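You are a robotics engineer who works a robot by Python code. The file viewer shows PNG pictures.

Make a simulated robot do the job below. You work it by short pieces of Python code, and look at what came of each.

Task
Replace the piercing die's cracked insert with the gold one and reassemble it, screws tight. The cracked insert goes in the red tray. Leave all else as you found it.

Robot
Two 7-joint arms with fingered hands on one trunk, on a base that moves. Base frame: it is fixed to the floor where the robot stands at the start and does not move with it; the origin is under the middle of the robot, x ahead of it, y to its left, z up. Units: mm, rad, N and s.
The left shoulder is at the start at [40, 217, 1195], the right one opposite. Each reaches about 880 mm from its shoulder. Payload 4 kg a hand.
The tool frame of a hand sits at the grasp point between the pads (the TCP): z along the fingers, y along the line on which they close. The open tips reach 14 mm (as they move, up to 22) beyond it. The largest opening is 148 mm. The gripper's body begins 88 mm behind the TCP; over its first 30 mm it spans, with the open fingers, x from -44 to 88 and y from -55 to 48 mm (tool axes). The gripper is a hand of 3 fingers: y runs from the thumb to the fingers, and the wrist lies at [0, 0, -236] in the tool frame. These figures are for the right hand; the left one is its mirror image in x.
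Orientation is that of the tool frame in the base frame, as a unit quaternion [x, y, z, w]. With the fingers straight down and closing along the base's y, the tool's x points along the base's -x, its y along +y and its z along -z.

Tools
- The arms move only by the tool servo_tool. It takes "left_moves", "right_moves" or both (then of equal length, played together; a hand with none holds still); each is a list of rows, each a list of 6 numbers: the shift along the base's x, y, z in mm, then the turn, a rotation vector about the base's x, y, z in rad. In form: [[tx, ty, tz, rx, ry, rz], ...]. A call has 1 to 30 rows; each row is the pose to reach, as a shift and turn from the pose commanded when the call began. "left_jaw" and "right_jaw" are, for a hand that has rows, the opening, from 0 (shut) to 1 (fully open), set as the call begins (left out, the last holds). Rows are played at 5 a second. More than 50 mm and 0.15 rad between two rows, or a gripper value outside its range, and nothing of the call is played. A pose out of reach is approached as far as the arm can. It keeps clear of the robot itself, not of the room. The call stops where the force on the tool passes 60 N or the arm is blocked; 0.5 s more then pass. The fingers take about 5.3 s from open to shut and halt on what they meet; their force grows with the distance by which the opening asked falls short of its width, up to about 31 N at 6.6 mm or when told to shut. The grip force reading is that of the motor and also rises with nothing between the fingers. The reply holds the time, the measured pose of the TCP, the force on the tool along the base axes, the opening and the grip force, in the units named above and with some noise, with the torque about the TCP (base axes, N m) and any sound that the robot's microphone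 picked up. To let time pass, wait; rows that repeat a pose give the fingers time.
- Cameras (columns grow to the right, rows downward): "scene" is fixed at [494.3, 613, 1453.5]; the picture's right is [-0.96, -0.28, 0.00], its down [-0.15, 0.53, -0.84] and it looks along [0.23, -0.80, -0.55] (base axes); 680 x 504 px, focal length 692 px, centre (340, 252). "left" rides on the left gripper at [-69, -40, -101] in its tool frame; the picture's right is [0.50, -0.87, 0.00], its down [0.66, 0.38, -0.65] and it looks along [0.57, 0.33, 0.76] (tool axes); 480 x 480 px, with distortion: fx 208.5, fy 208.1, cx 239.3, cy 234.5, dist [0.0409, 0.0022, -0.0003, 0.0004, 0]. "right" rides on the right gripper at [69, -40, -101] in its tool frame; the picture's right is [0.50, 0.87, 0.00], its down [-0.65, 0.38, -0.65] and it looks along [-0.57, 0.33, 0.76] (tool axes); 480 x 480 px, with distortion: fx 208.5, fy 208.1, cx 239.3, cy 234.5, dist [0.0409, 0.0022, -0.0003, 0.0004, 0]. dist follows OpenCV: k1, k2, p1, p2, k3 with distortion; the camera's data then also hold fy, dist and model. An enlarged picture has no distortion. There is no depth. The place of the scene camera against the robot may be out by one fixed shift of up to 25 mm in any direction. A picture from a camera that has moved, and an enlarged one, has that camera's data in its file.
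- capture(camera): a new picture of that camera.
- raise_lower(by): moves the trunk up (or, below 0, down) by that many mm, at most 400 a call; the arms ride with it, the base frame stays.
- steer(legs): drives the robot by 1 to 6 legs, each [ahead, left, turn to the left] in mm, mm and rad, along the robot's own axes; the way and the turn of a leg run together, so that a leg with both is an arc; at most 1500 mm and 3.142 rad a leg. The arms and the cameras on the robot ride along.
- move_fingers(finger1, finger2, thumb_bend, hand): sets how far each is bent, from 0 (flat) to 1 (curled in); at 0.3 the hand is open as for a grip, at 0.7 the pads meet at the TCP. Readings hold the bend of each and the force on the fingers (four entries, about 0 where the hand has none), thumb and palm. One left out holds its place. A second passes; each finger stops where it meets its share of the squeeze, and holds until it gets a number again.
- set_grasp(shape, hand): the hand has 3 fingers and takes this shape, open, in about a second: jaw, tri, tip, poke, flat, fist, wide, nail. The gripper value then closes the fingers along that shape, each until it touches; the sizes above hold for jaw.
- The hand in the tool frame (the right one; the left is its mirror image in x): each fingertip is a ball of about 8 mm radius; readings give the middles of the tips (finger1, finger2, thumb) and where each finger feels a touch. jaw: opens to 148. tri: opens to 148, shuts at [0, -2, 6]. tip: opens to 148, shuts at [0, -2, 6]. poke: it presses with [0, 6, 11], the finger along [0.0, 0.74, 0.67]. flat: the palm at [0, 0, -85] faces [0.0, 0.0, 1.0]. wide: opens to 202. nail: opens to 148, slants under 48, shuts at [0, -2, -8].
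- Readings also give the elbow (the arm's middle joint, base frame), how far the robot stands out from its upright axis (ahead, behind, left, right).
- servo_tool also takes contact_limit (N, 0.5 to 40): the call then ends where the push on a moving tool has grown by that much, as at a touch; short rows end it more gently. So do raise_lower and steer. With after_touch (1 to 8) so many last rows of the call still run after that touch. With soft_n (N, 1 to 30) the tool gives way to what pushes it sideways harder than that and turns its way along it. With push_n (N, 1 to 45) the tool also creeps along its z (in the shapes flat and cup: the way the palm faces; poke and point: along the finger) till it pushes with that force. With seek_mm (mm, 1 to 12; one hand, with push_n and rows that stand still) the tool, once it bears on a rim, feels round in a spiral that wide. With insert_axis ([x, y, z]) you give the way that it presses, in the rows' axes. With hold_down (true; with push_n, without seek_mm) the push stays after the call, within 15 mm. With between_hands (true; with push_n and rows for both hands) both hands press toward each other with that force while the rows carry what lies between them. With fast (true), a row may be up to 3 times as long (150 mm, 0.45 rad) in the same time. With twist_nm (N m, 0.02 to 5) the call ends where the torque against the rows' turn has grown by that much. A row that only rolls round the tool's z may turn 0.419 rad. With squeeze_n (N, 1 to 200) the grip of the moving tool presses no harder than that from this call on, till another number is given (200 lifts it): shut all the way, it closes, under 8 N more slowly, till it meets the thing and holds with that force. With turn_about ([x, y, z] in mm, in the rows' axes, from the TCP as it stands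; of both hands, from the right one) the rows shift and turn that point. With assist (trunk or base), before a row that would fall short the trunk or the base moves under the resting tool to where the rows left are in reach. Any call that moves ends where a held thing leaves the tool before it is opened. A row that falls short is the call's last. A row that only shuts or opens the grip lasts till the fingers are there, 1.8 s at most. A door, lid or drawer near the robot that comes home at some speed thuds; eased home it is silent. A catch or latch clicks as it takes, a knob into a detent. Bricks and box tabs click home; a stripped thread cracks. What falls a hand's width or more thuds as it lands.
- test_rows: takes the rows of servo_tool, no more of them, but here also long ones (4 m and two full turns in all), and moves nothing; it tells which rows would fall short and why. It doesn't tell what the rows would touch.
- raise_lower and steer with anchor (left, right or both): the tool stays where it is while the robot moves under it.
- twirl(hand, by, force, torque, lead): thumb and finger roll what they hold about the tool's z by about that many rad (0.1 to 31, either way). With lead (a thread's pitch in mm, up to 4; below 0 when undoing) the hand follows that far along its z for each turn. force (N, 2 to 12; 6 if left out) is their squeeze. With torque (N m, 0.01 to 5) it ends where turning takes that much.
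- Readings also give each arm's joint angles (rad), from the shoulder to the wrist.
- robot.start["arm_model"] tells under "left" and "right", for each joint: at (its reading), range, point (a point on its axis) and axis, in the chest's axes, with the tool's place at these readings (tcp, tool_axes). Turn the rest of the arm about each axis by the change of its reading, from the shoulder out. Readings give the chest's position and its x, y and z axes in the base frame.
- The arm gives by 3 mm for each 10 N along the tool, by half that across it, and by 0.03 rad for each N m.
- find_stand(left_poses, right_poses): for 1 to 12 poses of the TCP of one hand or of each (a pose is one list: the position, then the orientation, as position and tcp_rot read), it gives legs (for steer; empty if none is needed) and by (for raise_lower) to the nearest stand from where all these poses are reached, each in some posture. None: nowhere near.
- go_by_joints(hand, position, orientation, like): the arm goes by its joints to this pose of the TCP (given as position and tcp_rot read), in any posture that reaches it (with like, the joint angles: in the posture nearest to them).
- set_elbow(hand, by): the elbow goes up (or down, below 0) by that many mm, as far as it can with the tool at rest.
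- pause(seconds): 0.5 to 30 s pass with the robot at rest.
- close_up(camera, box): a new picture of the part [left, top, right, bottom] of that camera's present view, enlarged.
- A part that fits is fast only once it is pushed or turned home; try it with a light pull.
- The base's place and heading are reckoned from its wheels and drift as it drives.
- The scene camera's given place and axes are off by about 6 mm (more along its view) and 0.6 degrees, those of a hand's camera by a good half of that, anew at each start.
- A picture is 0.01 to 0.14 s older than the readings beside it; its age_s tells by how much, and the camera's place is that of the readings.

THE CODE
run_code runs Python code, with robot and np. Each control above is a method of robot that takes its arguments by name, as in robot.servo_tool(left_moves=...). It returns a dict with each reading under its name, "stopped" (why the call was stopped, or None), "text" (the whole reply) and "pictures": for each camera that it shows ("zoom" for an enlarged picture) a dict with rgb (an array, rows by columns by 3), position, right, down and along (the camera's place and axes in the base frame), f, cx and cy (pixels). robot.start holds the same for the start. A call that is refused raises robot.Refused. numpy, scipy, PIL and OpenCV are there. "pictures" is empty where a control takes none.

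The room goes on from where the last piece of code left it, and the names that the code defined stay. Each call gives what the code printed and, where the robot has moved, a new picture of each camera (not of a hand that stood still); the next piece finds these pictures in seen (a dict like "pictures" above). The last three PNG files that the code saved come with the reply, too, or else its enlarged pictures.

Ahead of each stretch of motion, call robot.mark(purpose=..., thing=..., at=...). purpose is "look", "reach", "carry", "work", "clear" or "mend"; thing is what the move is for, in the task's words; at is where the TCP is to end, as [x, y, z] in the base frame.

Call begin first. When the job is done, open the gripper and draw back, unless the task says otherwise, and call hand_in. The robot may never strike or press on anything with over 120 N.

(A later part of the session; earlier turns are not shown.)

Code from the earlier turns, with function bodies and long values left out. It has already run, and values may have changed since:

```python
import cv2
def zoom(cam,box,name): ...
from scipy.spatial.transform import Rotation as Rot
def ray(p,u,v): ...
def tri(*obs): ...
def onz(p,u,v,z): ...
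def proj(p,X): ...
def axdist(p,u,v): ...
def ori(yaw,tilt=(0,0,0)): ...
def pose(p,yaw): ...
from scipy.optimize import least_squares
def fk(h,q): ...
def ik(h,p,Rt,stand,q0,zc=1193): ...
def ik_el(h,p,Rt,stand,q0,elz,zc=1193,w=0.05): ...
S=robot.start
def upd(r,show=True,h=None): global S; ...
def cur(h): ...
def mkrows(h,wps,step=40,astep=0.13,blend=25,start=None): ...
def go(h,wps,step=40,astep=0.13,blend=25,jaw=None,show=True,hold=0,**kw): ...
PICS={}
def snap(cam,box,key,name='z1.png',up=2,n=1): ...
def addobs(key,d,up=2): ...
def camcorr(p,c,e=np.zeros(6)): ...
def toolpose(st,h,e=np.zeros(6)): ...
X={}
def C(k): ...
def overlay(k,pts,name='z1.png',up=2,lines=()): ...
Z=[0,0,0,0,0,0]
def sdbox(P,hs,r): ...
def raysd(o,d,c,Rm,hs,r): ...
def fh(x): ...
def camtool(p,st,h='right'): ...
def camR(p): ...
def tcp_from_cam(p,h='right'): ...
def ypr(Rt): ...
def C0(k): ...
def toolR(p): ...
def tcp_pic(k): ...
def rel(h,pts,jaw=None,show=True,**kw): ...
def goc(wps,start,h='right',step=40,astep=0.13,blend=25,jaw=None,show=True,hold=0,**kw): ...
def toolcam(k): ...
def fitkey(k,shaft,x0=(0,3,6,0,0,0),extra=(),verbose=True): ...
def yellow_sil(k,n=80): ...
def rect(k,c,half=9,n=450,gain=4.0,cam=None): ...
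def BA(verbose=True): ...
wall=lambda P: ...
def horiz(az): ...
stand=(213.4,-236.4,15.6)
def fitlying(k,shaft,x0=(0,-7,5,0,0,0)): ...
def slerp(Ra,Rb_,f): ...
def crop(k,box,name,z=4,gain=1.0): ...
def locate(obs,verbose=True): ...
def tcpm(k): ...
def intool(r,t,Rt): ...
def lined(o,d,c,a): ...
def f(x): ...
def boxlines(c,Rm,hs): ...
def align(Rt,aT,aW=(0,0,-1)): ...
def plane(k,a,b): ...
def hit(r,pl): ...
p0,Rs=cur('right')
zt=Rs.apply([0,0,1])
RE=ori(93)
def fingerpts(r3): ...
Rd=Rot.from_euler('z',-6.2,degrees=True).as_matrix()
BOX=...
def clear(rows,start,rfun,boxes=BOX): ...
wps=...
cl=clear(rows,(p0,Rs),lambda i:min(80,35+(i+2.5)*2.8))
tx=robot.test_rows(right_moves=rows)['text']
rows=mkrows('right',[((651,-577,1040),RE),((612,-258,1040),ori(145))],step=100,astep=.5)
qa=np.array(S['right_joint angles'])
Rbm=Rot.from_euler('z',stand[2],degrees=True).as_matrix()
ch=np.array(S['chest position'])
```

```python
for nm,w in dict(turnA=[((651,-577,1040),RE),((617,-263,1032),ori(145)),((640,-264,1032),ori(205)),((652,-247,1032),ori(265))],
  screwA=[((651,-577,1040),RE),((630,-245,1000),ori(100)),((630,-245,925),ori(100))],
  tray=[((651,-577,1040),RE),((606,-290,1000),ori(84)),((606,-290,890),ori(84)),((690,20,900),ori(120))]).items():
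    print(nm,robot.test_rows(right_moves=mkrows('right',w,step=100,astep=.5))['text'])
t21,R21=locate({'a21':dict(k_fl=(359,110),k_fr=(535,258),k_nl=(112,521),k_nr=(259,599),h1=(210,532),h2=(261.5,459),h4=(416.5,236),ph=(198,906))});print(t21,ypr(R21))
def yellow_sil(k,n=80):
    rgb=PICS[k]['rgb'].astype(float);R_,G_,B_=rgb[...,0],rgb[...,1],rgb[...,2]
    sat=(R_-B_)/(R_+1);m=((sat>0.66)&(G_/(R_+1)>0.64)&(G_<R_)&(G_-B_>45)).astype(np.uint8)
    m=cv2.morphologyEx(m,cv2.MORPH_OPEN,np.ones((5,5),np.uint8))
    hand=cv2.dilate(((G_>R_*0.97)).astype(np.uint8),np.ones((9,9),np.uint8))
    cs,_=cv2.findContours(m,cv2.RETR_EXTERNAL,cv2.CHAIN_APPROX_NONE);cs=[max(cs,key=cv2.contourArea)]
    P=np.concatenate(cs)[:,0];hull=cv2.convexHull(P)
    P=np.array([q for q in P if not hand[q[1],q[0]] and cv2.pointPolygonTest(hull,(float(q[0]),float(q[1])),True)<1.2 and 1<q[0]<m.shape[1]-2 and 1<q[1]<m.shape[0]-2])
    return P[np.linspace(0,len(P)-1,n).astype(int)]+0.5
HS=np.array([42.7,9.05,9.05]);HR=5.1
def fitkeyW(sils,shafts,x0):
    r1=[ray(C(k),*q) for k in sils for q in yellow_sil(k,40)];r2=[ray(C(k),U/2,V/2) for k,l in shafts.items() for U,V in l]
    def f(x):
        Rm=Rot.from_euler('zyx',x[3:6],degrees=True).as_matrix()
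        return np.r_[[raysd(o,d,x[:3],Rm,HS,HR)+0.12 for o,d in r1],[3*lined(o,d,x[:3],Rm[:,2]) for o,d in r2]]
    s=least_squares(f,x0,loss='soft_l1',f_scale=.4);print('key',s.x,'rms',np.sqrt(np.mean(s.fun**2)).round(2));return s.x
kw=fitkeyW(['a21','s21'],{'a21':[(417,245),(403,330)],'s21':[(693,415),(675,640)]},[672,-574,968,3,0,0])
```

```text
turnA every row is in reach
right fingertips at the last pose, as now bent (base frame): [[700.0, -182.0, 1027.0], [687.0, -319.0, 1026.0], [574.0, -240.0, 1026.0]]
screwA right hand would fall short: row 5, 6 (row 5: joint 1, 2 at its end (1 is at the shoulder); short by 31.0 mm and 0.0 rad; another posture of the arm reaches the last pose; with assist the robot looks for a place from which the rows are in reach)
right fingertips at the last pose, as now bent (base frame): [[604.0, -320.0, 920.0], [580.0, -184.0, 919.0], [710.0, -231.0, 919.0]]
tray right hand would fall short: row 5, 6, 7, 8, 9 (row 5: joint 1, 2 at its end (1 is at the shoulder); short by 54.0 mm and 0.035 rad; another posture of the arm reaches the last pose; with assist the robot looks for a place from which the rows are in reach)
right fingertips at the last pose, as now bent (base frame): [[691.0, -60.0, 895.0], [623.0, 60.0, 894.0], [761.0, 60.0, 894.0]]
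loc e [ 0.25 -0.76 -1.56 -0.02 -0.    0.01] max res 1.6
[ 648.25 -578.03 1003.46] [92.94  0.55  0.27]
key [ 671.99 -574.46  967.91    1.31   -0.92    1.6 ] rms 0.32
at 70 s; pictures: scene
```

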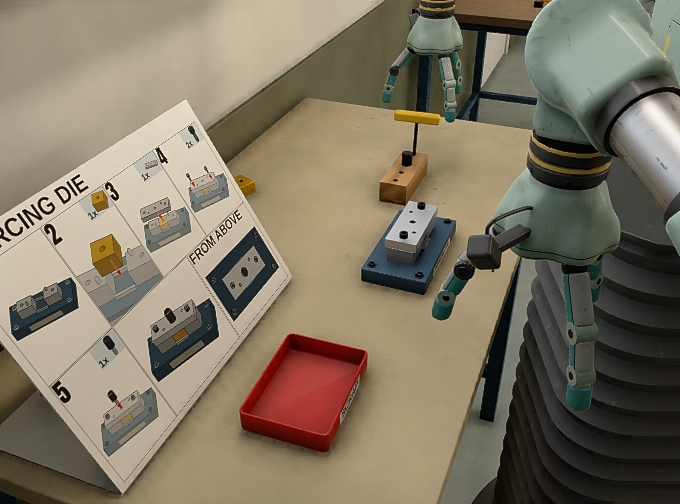

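```python
goc([((650.3,-575.4,972),ori(91.4))],(t21,R21),step=12,jaw=0.92)
rel('right',[Z,Z,Z],jaw=0,squeeze_n=9)
p=snap('right',[110,80,350,320],'a22','z1.png',n=2)
p=snap('scene',[355,75,475,195],'s22','z2.png',n=2)
```

```text
t 71.5 stopped: None
  right [652.3, -574.5, 972.8] ypr [91.46 -0.17 -0.32] F [0.3, -0.5, 0.1] M [-0.02, 0.0, 0.01] w 135.7 gf 0.0
    tips [[65.6, 37.7, 6.3], [-65.6, 37.8, 6.0], [-0.3, -76.5, 5.7]] bend [0.33, 0.33, 0.33] ff [0.0, 0.0, 0.1, 0.1, 0.0, 0.0] q [-0.391, 2.433, -0.344, 2.15, -1.171, 0.632, 0.368]
    {"right joints allow a turn about the tool's z of": [2.793, -3.491]}
t 76.5 stopped: None
  right [654.0, -574.7, 973.2] ypr [91.46 -0.25 -0.24] F [5.6, -0.8, 0.7] M [0.01, 0.01, -0.02] w 58.0 gf 8.5
    tips [[15.0, 8.1, 5.7], [-13.7, 6.6, 5.0], [-0.2, -62.8, 4.3]] bend [0.65, 0.66, 0.43] ff [8.0, 7.7, 0.0, 0.0, 10.8, 0.1] q [-0.393, 2.433, -0.344, 2.147, -1.173, 0.627, 0.368]
    {'left_mean force': [-0.05, 0.12, -0.01], 'right_mean force': [0.52, 0.03, 0.12], 'right_touch': [[9.7, 8.5, 5.7], [-8.3, 7.4, 4.4], [0.0, -57.9, 4.3]], "right joints allow a turn about the tool's z of": [2.793, -3.491]}
at 77 s; pictures: scene, right, z1.png, z2.png
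```

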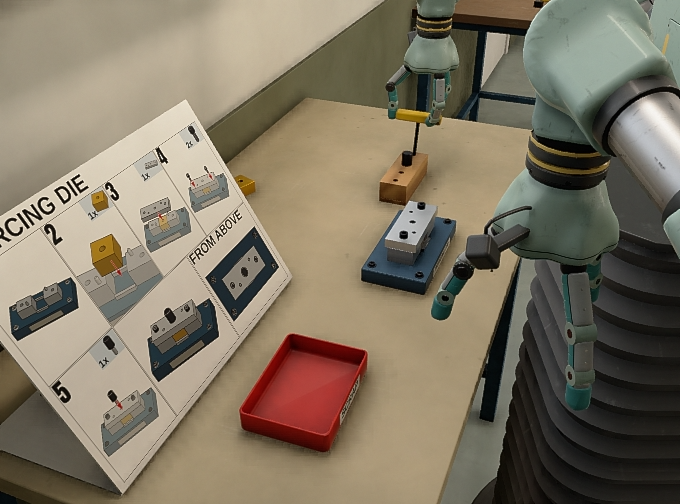

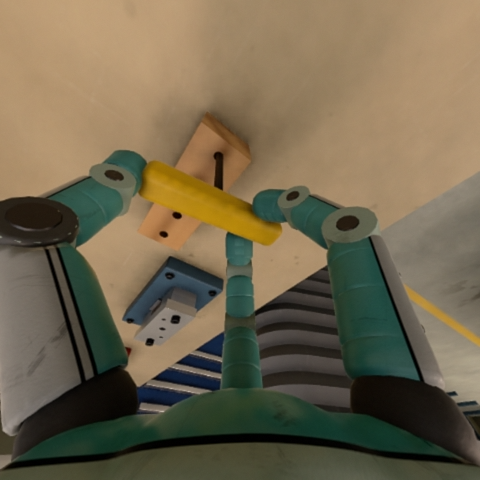

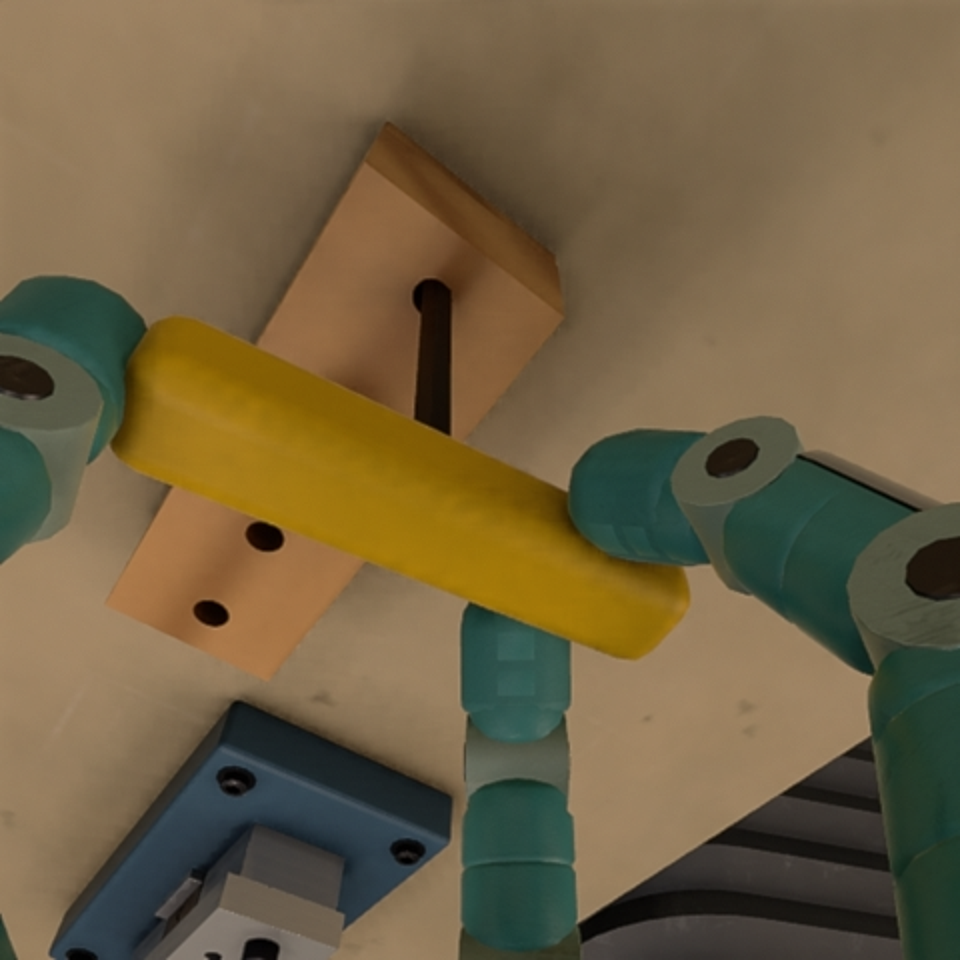

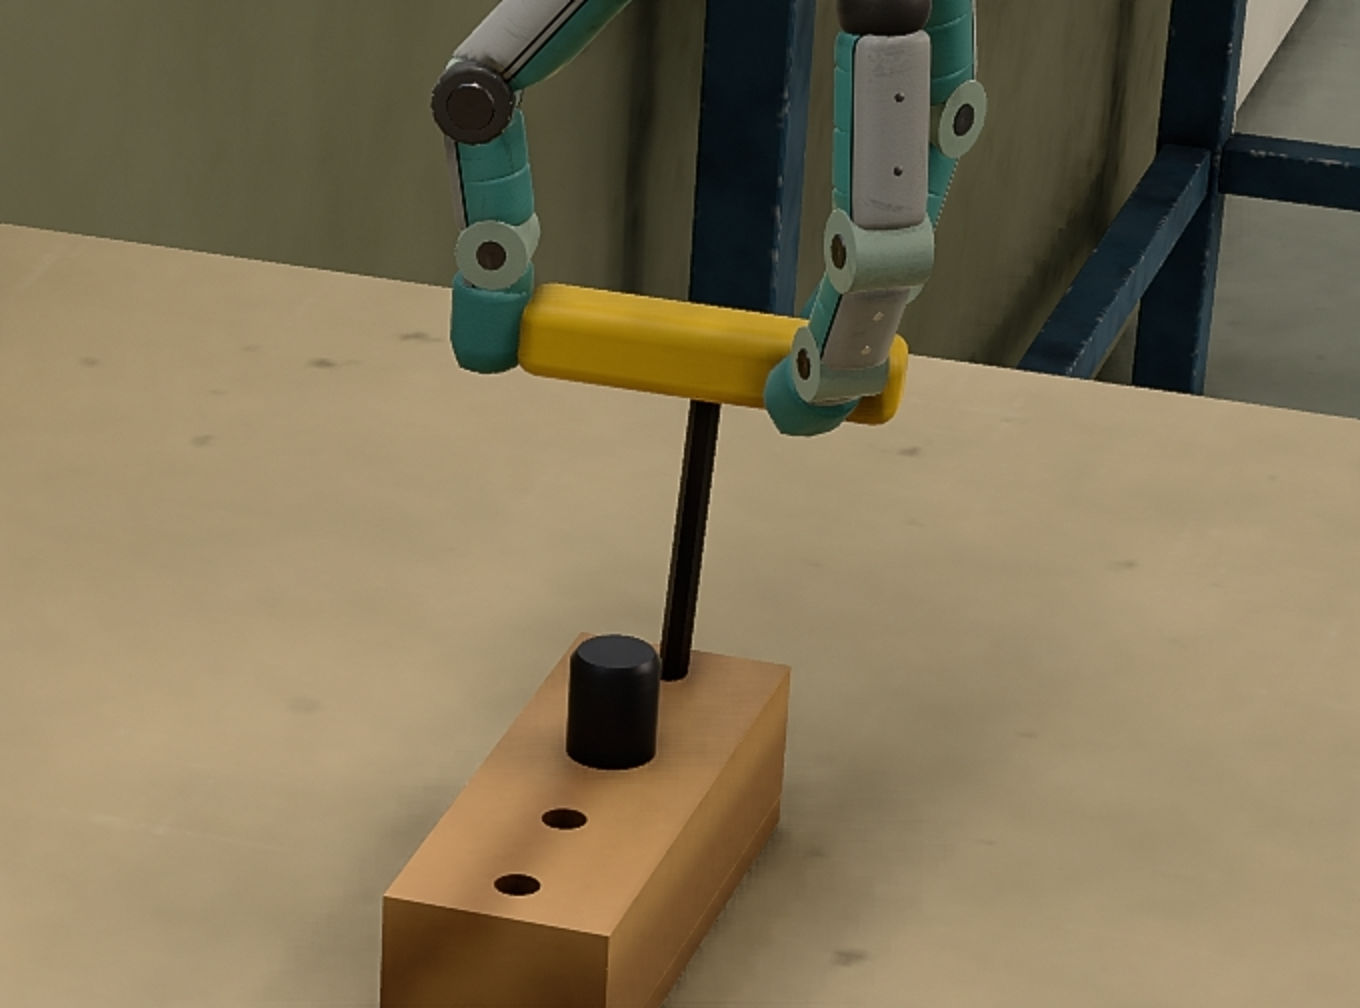

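```python
robot.mark(purpose='carry',thing='hex key, to the first screw',at=[611,-351,1032])
rel('right',[[2,0,0],[3.5,0,1],[4,0,4],[4,0,9],[4,0,15]])
p=snap('right',[110,80,350,320],'a23','z1.png',n=2)
p=snap('scene',[355,75,475,195],'s23','z2.png',n=2)
```

```text
t 78.1 stopped: None
  right [657.4, -575.0, 986.3] ypr [91.3  -0.25 -0.24] F [1.1, 0.5, -0.6] M [-0.01, -0.07, 0.02] w 58.0 gf 9.0
    tips [[16.6, 11.5, 6.3], [-13.2, 10.4, 6.4], [-0.2, -60.5, 5.9]] bend [0.64, 0.65, 0.43] ff [8.7, 8.8, 0.0, 0.0, 6.6, 0.1] q [-0.321, 2.363, -0.29, 2.131, -1.271, 0.789, 0.375]
    {'right_touch': [[10.1, 11.4, 5.4], [-8.4, 10.1, 5.3], [-0.7, -54.3, 6.1]], "right joints allow a turn about the tool's z of": [2.793, -3.316]}
at 78 s; pictures: scene, right, z1.png, z2.png
```

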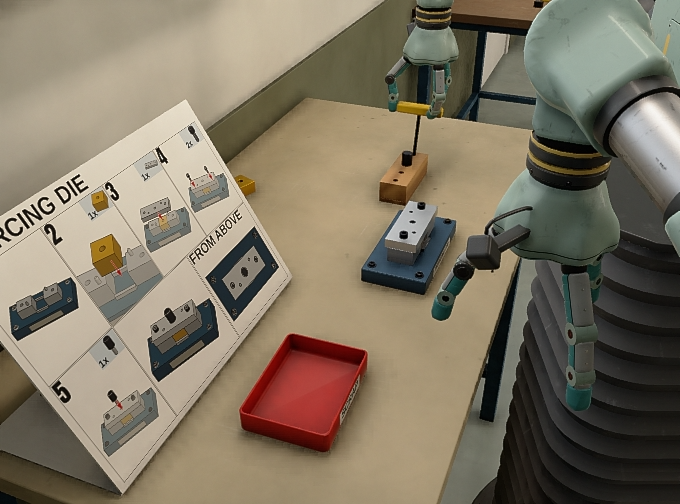

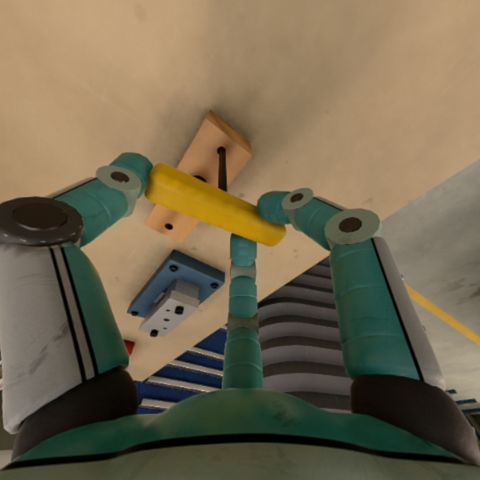

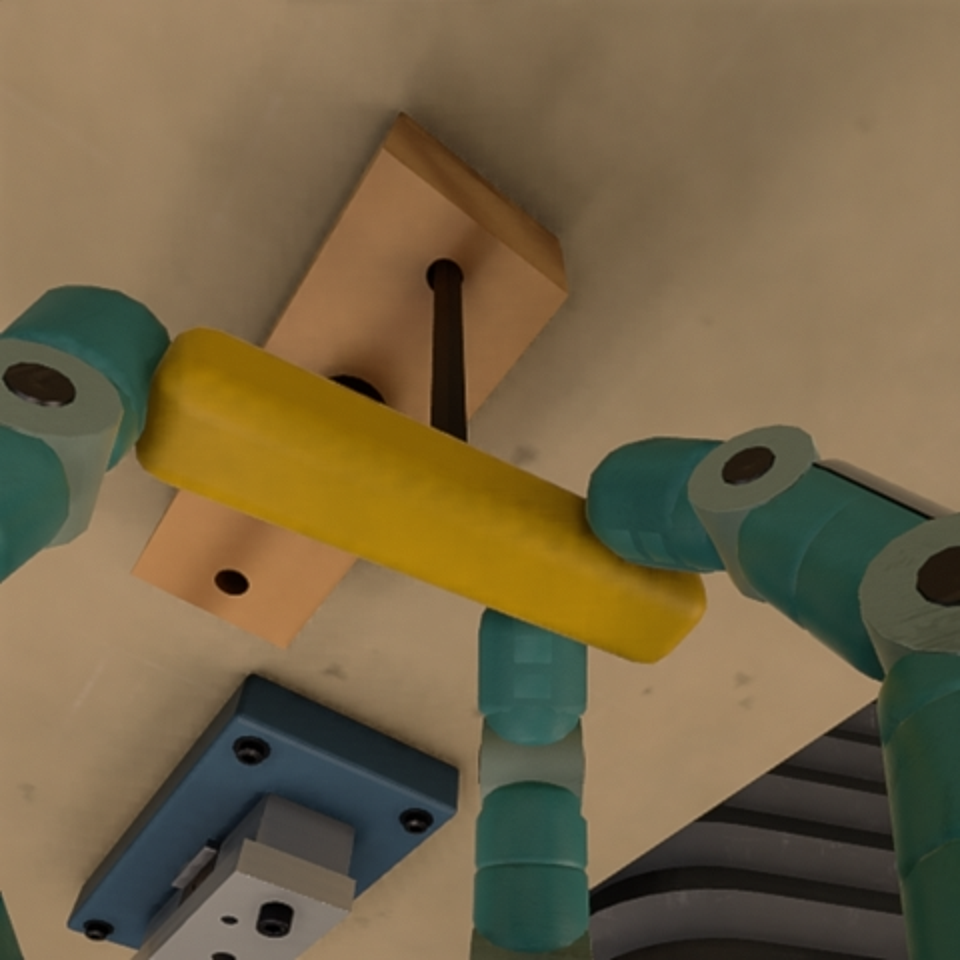

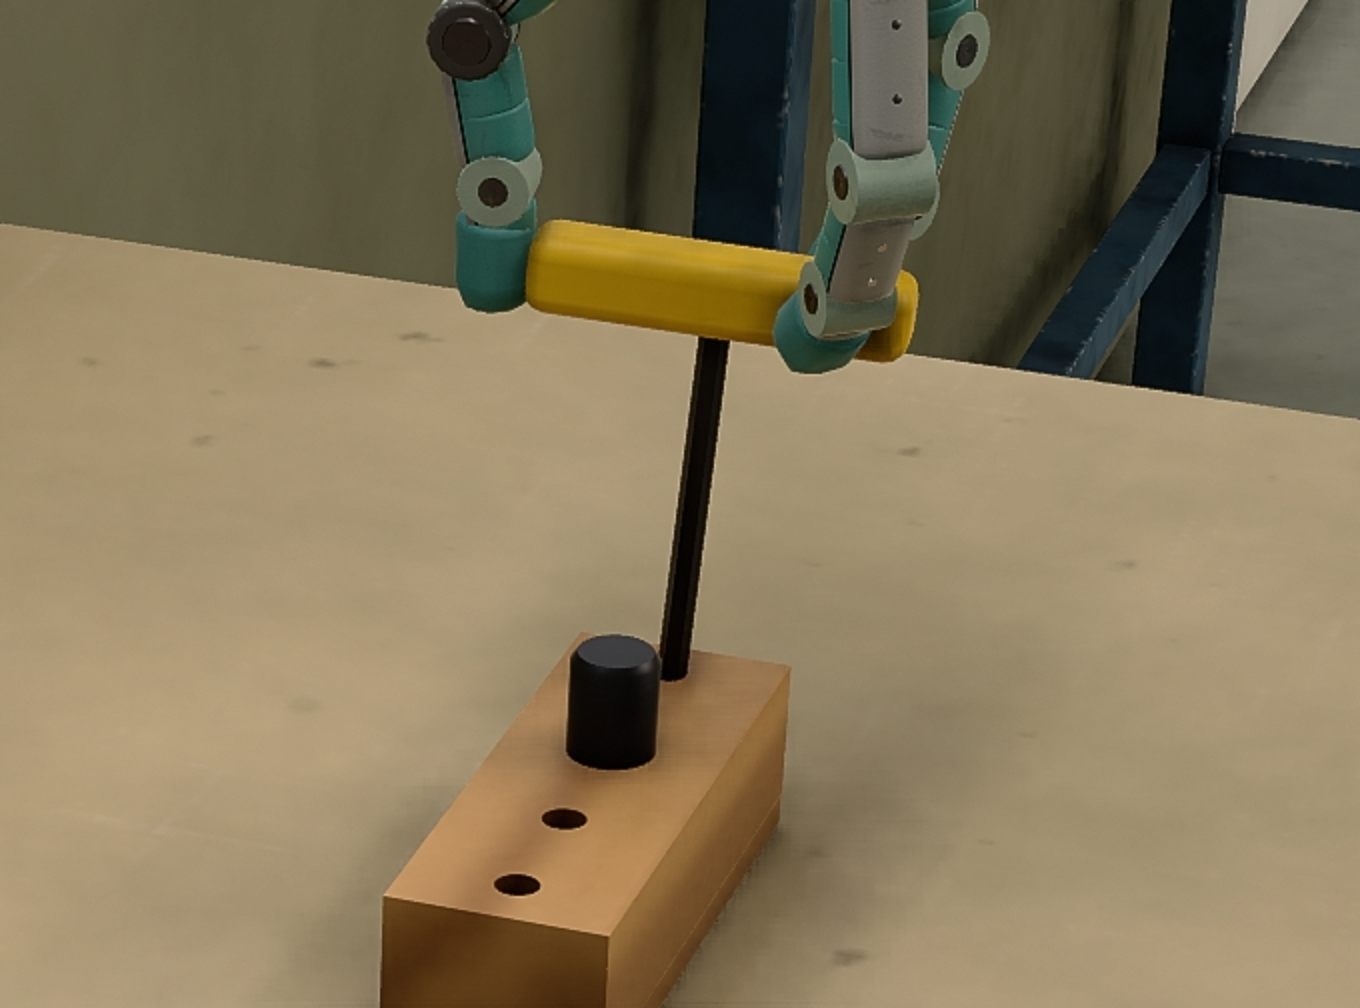

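```python
t23,R23=locate({'a23':dict(k_fl=(380,147),k_fr=(569,293),k_nl=(131,572),k_nr=(287,648),h1=(232,581.5),h4=(445,276))});print(t23,ypr(R23))
kw=fitkeyW(['a23'],{'a23':[(448,285),(449,425)],'s23':[(713,350),(678,640)]},[668,-575,982,1,-4,0])
def keyintool(kw,t,Rt):
    Rk=Rot.from_euler('zyx',kw[3:6],degrees=True);a=Rk.apply([0,0,-1.]);c=kw[:3]
    return Rt.inv().apply(c-t),Rt.inv().apply(a),Rt.inv()*Rk
cT,aT,RkT=keyintool(kw,t23,R23);print(cT,aT*57.3,cT+aT*109.5)
upk=-R23.apply(aT)
rel('right',[upk*d+[.7,0,0] for d in (4,10,16,22,27,30)],contact_limit=6)
p=snap('right',[110,80,350,320],'a24','z1.png',n=2)
p=snap('scene',[355,65,475,185],'s24','z2.png',n=2)
```

```text
loc e [-0.39 -0.6  -1.24 -0.    0.01 -0.17] max res 2.1
[ 654.94 -575.47  986.54] [91.29 -0.18 -0.19]
key [ 667.99 -576.28  982.37    1.73   -3.29    0.9 ] rms 0.27
[  1.09 -13.01   4.21] [-1.01 -3.14 57.21] [ -0.84 -19.01 113.53]
t 79.8 stopped: None
  right [656.6, -575.1, 1017.9] ypr [91.3  -0.25 -0.24] F [0.4, -0.1, 0.1] M [-0.01, 0.04, 0.01] w 57.5 gf 9.1
    tips [[15.5, 13.4, 5.7], [-13.7, 11.4, 5.8], [0.0, -60.4, 6.7]] bend [0.64, 0.65, 0.44] ff [9.1, 9.0, 0.1, 0.1, 5.7, 0.0] q [-0.22, 2.346, -0.267, 2.117, -1.276, 0.937, 0.305]
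    {'right_touch': [[9.4, 13.1, 5.8], [-8.0, 11.0, 5.8], [-0.2, -54.1, 6.2]], "right joints allow a turn about the tool's z of": [2.793, -3.316]}
at 80 s; pictures: scene, right, z1.png, z2.png
```

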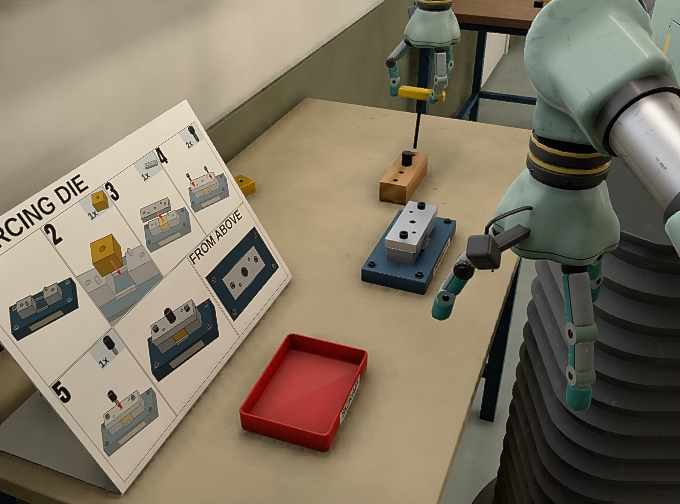

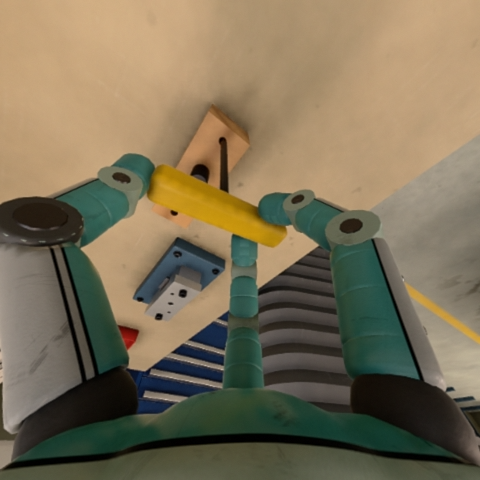

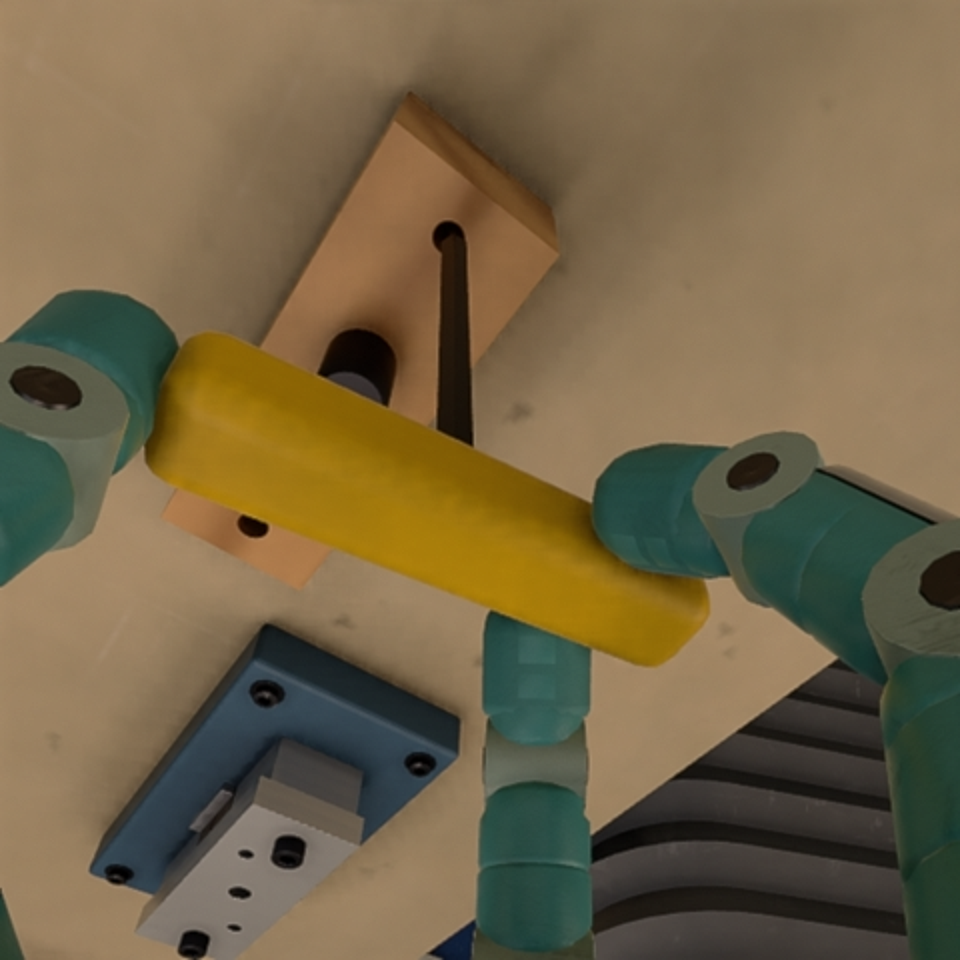

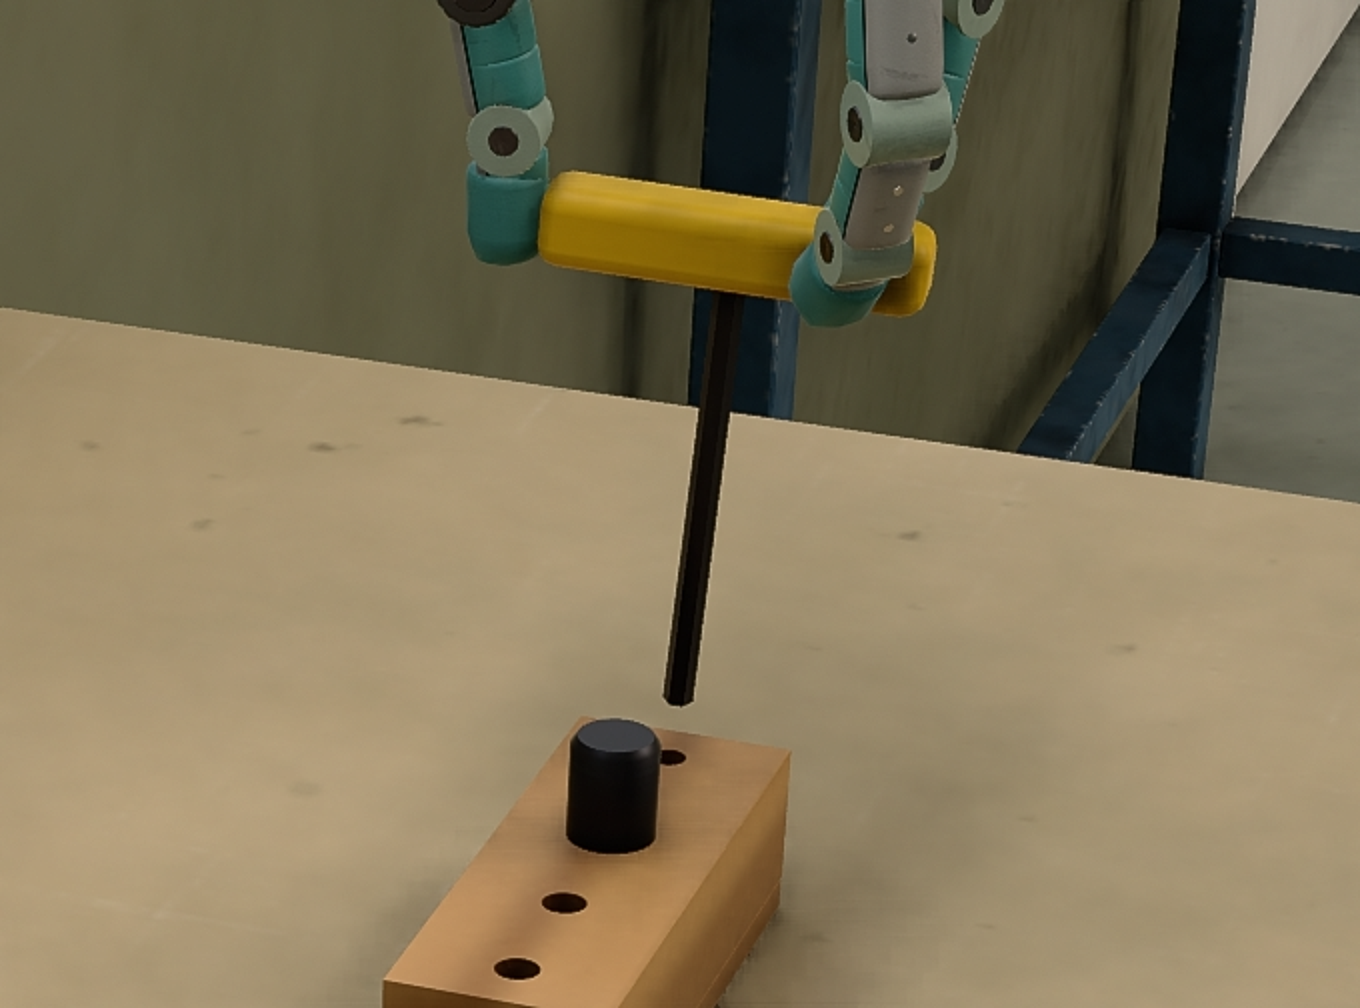

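```python
t24,R24=locate({'a24':dict(k_fl=(393,118),k_fr=(560,256),k_nl=(162,517),k_nr=(302,590),h4=(448,237),ph=(240,893))});print(t24,ypr(R24))
kw=fitkeyW(['a24'],{'a24':[(454,250),(455,425)],'s24':[(727,305),(679,698)]},[668,-575,1012,1,-4,0])
cT,aT,RkT=keyintool(kw,t24,R24);KLEN=109.5;print(cT,aT*57.3,cT+aT*KLEN)
def keypose(tip,kyaw):
    Rt=Rot.from_euler('z',kyaw,degrees=True)*RkT.inv();return np.array(tip,float)-Rt.apply(cT+aT*KLEN),Rt
sB=X['sB'];sA=X['sA']
goc([keypose((655,-570,935),8),keypose(sB+[0,-20,20],52),keypose(sB+[0,0,6],55)],(t24,R24),step=20,astep=.1,blend=15)
p=snap('right',[110,60,350,300],'a25','z1.png',n=2)
p=snap('scene',[360,110,480,230],'s25','z2.png',n=2)
p=snap('right',[185,100,265,180],'a25b','z3.png',n=2)
```

```text
loc e [-0.5  -0.35 -0.07  0.05 -0.01 -0.14] max res 2.5
[ 654.56 -576.27 1016.3 ] [91.29 -0.19 -0.23]
key [ 666.46 -576.88 1012.12    1.27   -3.63   -0.34] rms 0.4
[  0.87 -11.86   4.22] [ 0.18 -3.44 57.2 ] [  1.22 -18.44 113.52]
t 83.8 stopped: None
  right [614.2, -344.4, 1043.4] ypr [144.77   2.21  -2.42] F [0.6, -0.1, -0.4] M [0.06, -0.02, -0.02] w 57.5 gf 8.3
    tips [[15.5, 13.4, 5.7], [-13.7, 11.4, 5.8], [0.0, -60.4, 6.7]] bend [0.64, 0.65, 0.44] ff [9.2, 9.1, 0.1, 0.0, 5.7, 0.0] q [-0.761, 2.438, 0.817, 2.274, -1.527, 1.347, 0.164]
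    {'right_touch': [[9.9, 13.6, 5.9], [-7.5, 12.2, 4.9], [0.2, -53.6, 5.8]], "right joints allow a turn about the tool's z of": [2.793, -3.142]}
at 84 s; pictures: scene, right, z1.png, z2.png, z3.png
```

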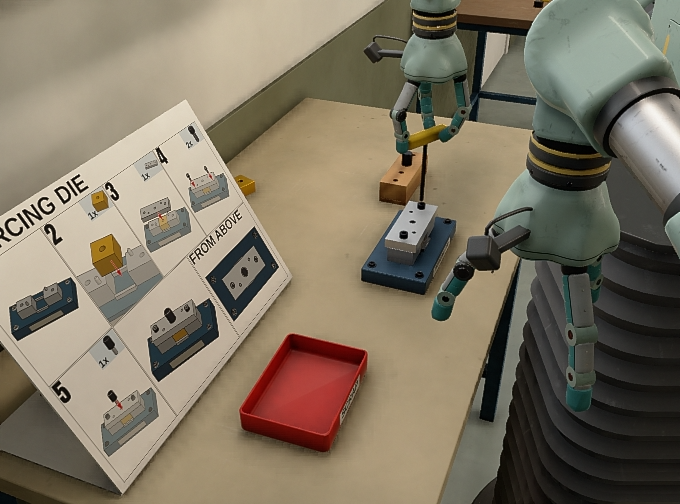

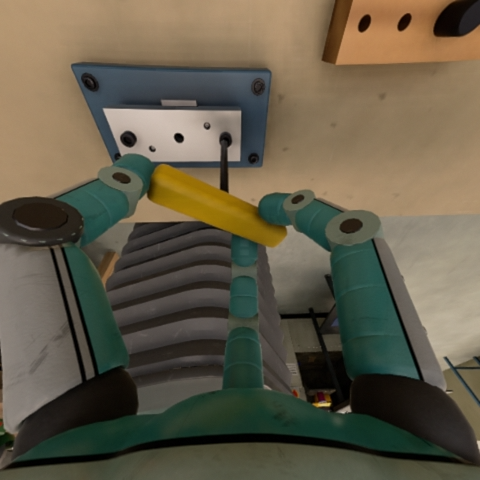

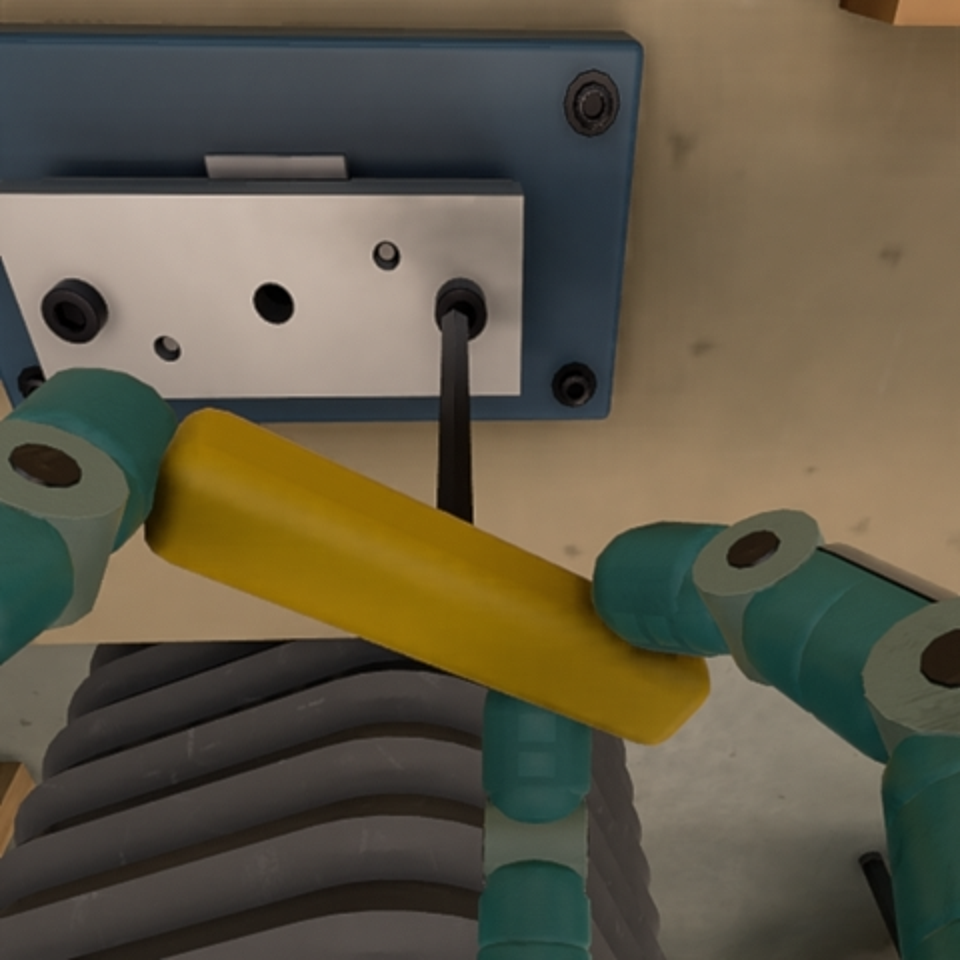

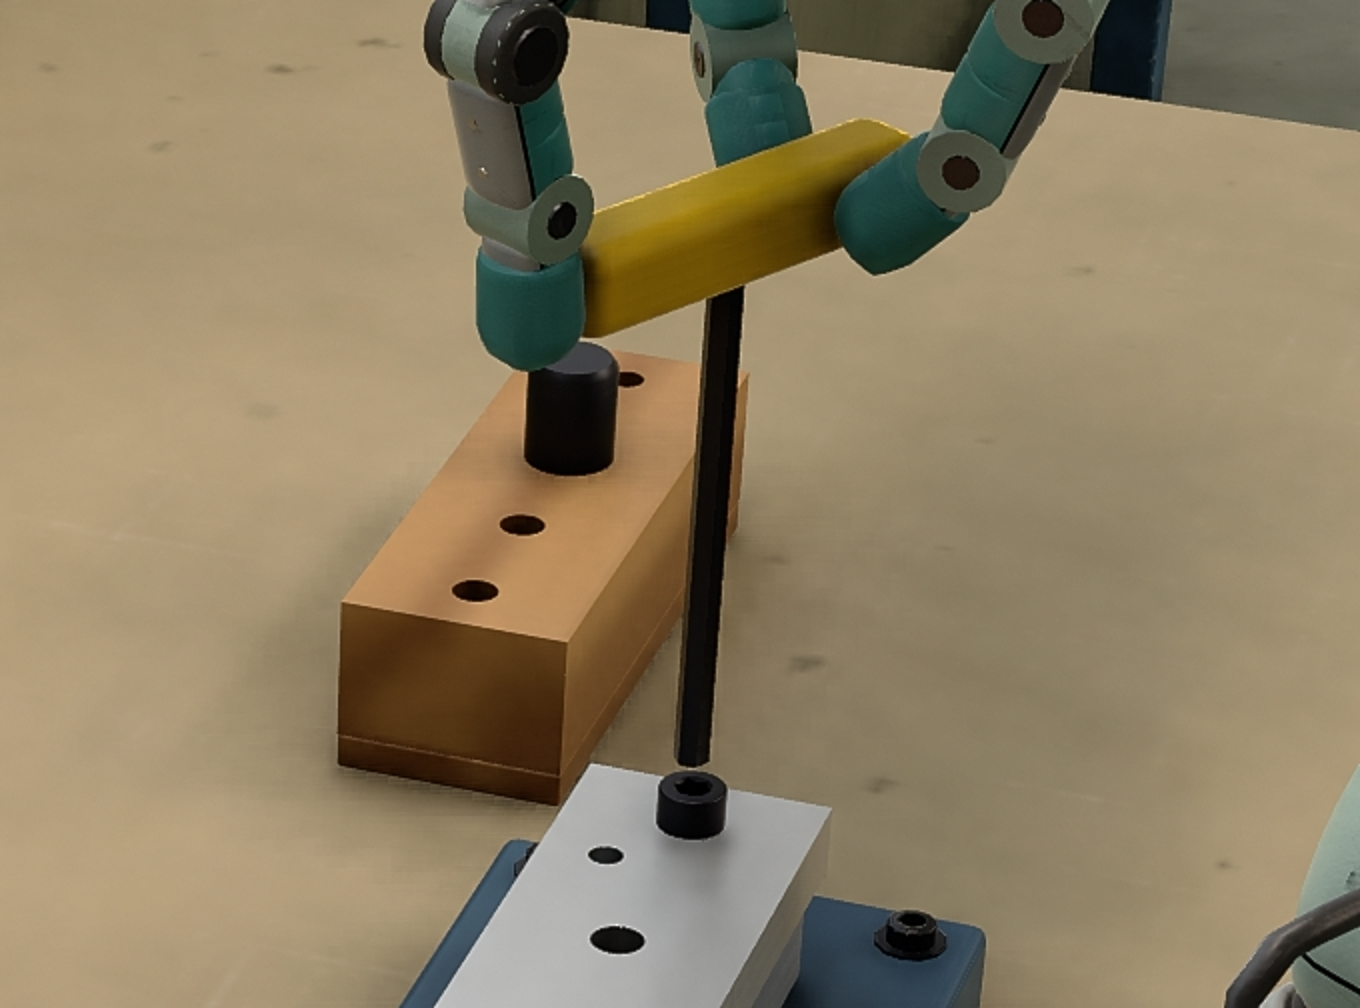

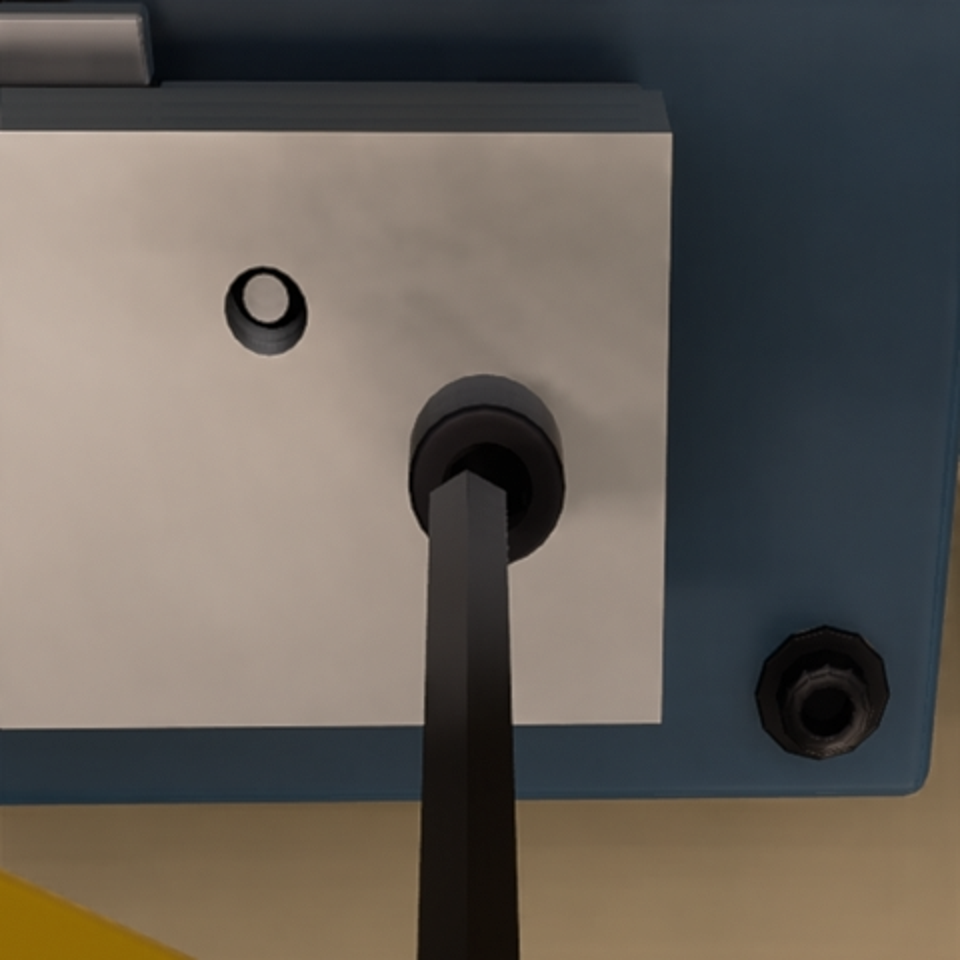

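```python
t25,R25=locate({'a25b':dict(p_fl=(673,132),p_fr=(661,723),dB=(266.5,310.5),sB=(488,485)),'a25':dict(ph=(273.5,303),dA=(167,348),sA=(70.5,315))});print(t25,ypr(R25))
pl=plane('a25b',(468,500),(468.3,950));ps=plane('s25',(724.5,300),(691.5,759))
tipW=hit(ray(C('s25'),691.5/2,759/2),pl);ax=np.cross(pl[1],ps[1]);ax/=-ax[2]
tip2=tri((C('s25'),691.5/2,759/2),(C('a25b'),468/2,514/2))
hd=tri((C('s25'),693/2,787/2),(C('a25b'),488/2,485/2))
print(tipW,tip2,hd,sB,'axis',ax*57.3)
d=hd[0]-tipW;print(d)
robot.mark(purpose='work',thing='first screw: put the hex key in and loosen it',at=(t25+d-[0,0,4]).tolist())
rel('right',[[d[0],d[1],-z] for z in (0.5,2,4,5.5,7,8,9,10,11,12,13)],contact_limit=3)
p=snap('scene',[360,110,480,230],'s26','z2.png',n=2)
p=snap('right',[185,100,265,180],'a26b','z3.png',n=2)
```

```text
loc e [-0.95  1.38 -0.55  0.01  0.03 -0.08] max res 1.3
[ 611.73 -345.89 1041.75] [144.75   2.15  -2.49]
[ 620.02 -336.77  928.42] (array([ 620.  , -336.76,  928.42]), [0.0, 0.0]) (array([ 619.64, -338.4 ,  921.47]), [0.1, 0.1]) [ 619.78 -338.52  921.37] axis [ -0.04   0.2  -57.3 ]
[-0.37 -1.63 -6.94]
t 85.9 stopped: stopped in row 8 (right hand): the force on the tool changed by as much as was asked; the commanded pose now lies on the row's line, as far along as the tool got
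  right [614.8, -347.8, 1035.7] ypr [144.77   2.21  -2.42] F [0.1, -0.5, 1.3] M [0.01, -0.01, 0.02] w 57.6 gf 8.9
    tips [[15.5, 13.4, 5.7], [-13.7, 11.4, 5.8], [-0.3, -59.0, 5.7]] bend [0.64, 0.65, 0.44] ff [9.3, 9.5, 0.0, 0.1, 5.9, 0.1] q [-0.768, 2.431, 0.803, 2.283, -1.543, 1.332, 0.173]
    {'right_touch': [[10.4, 12.0, 5.9], [-7.9, 11.2, 5.7], [-0.3, -53.8, 5.3]], "right joints allow a turn about the tool's z of": [2.793, -3.142], 'stopped in row 8 (right hand)': "the force on the tool changed by as much as was asked; the commanded pose now lies on the row's line, as far along as the tool got"}
at 86 s; pictures: scene, right, z2.png, z3.png
```

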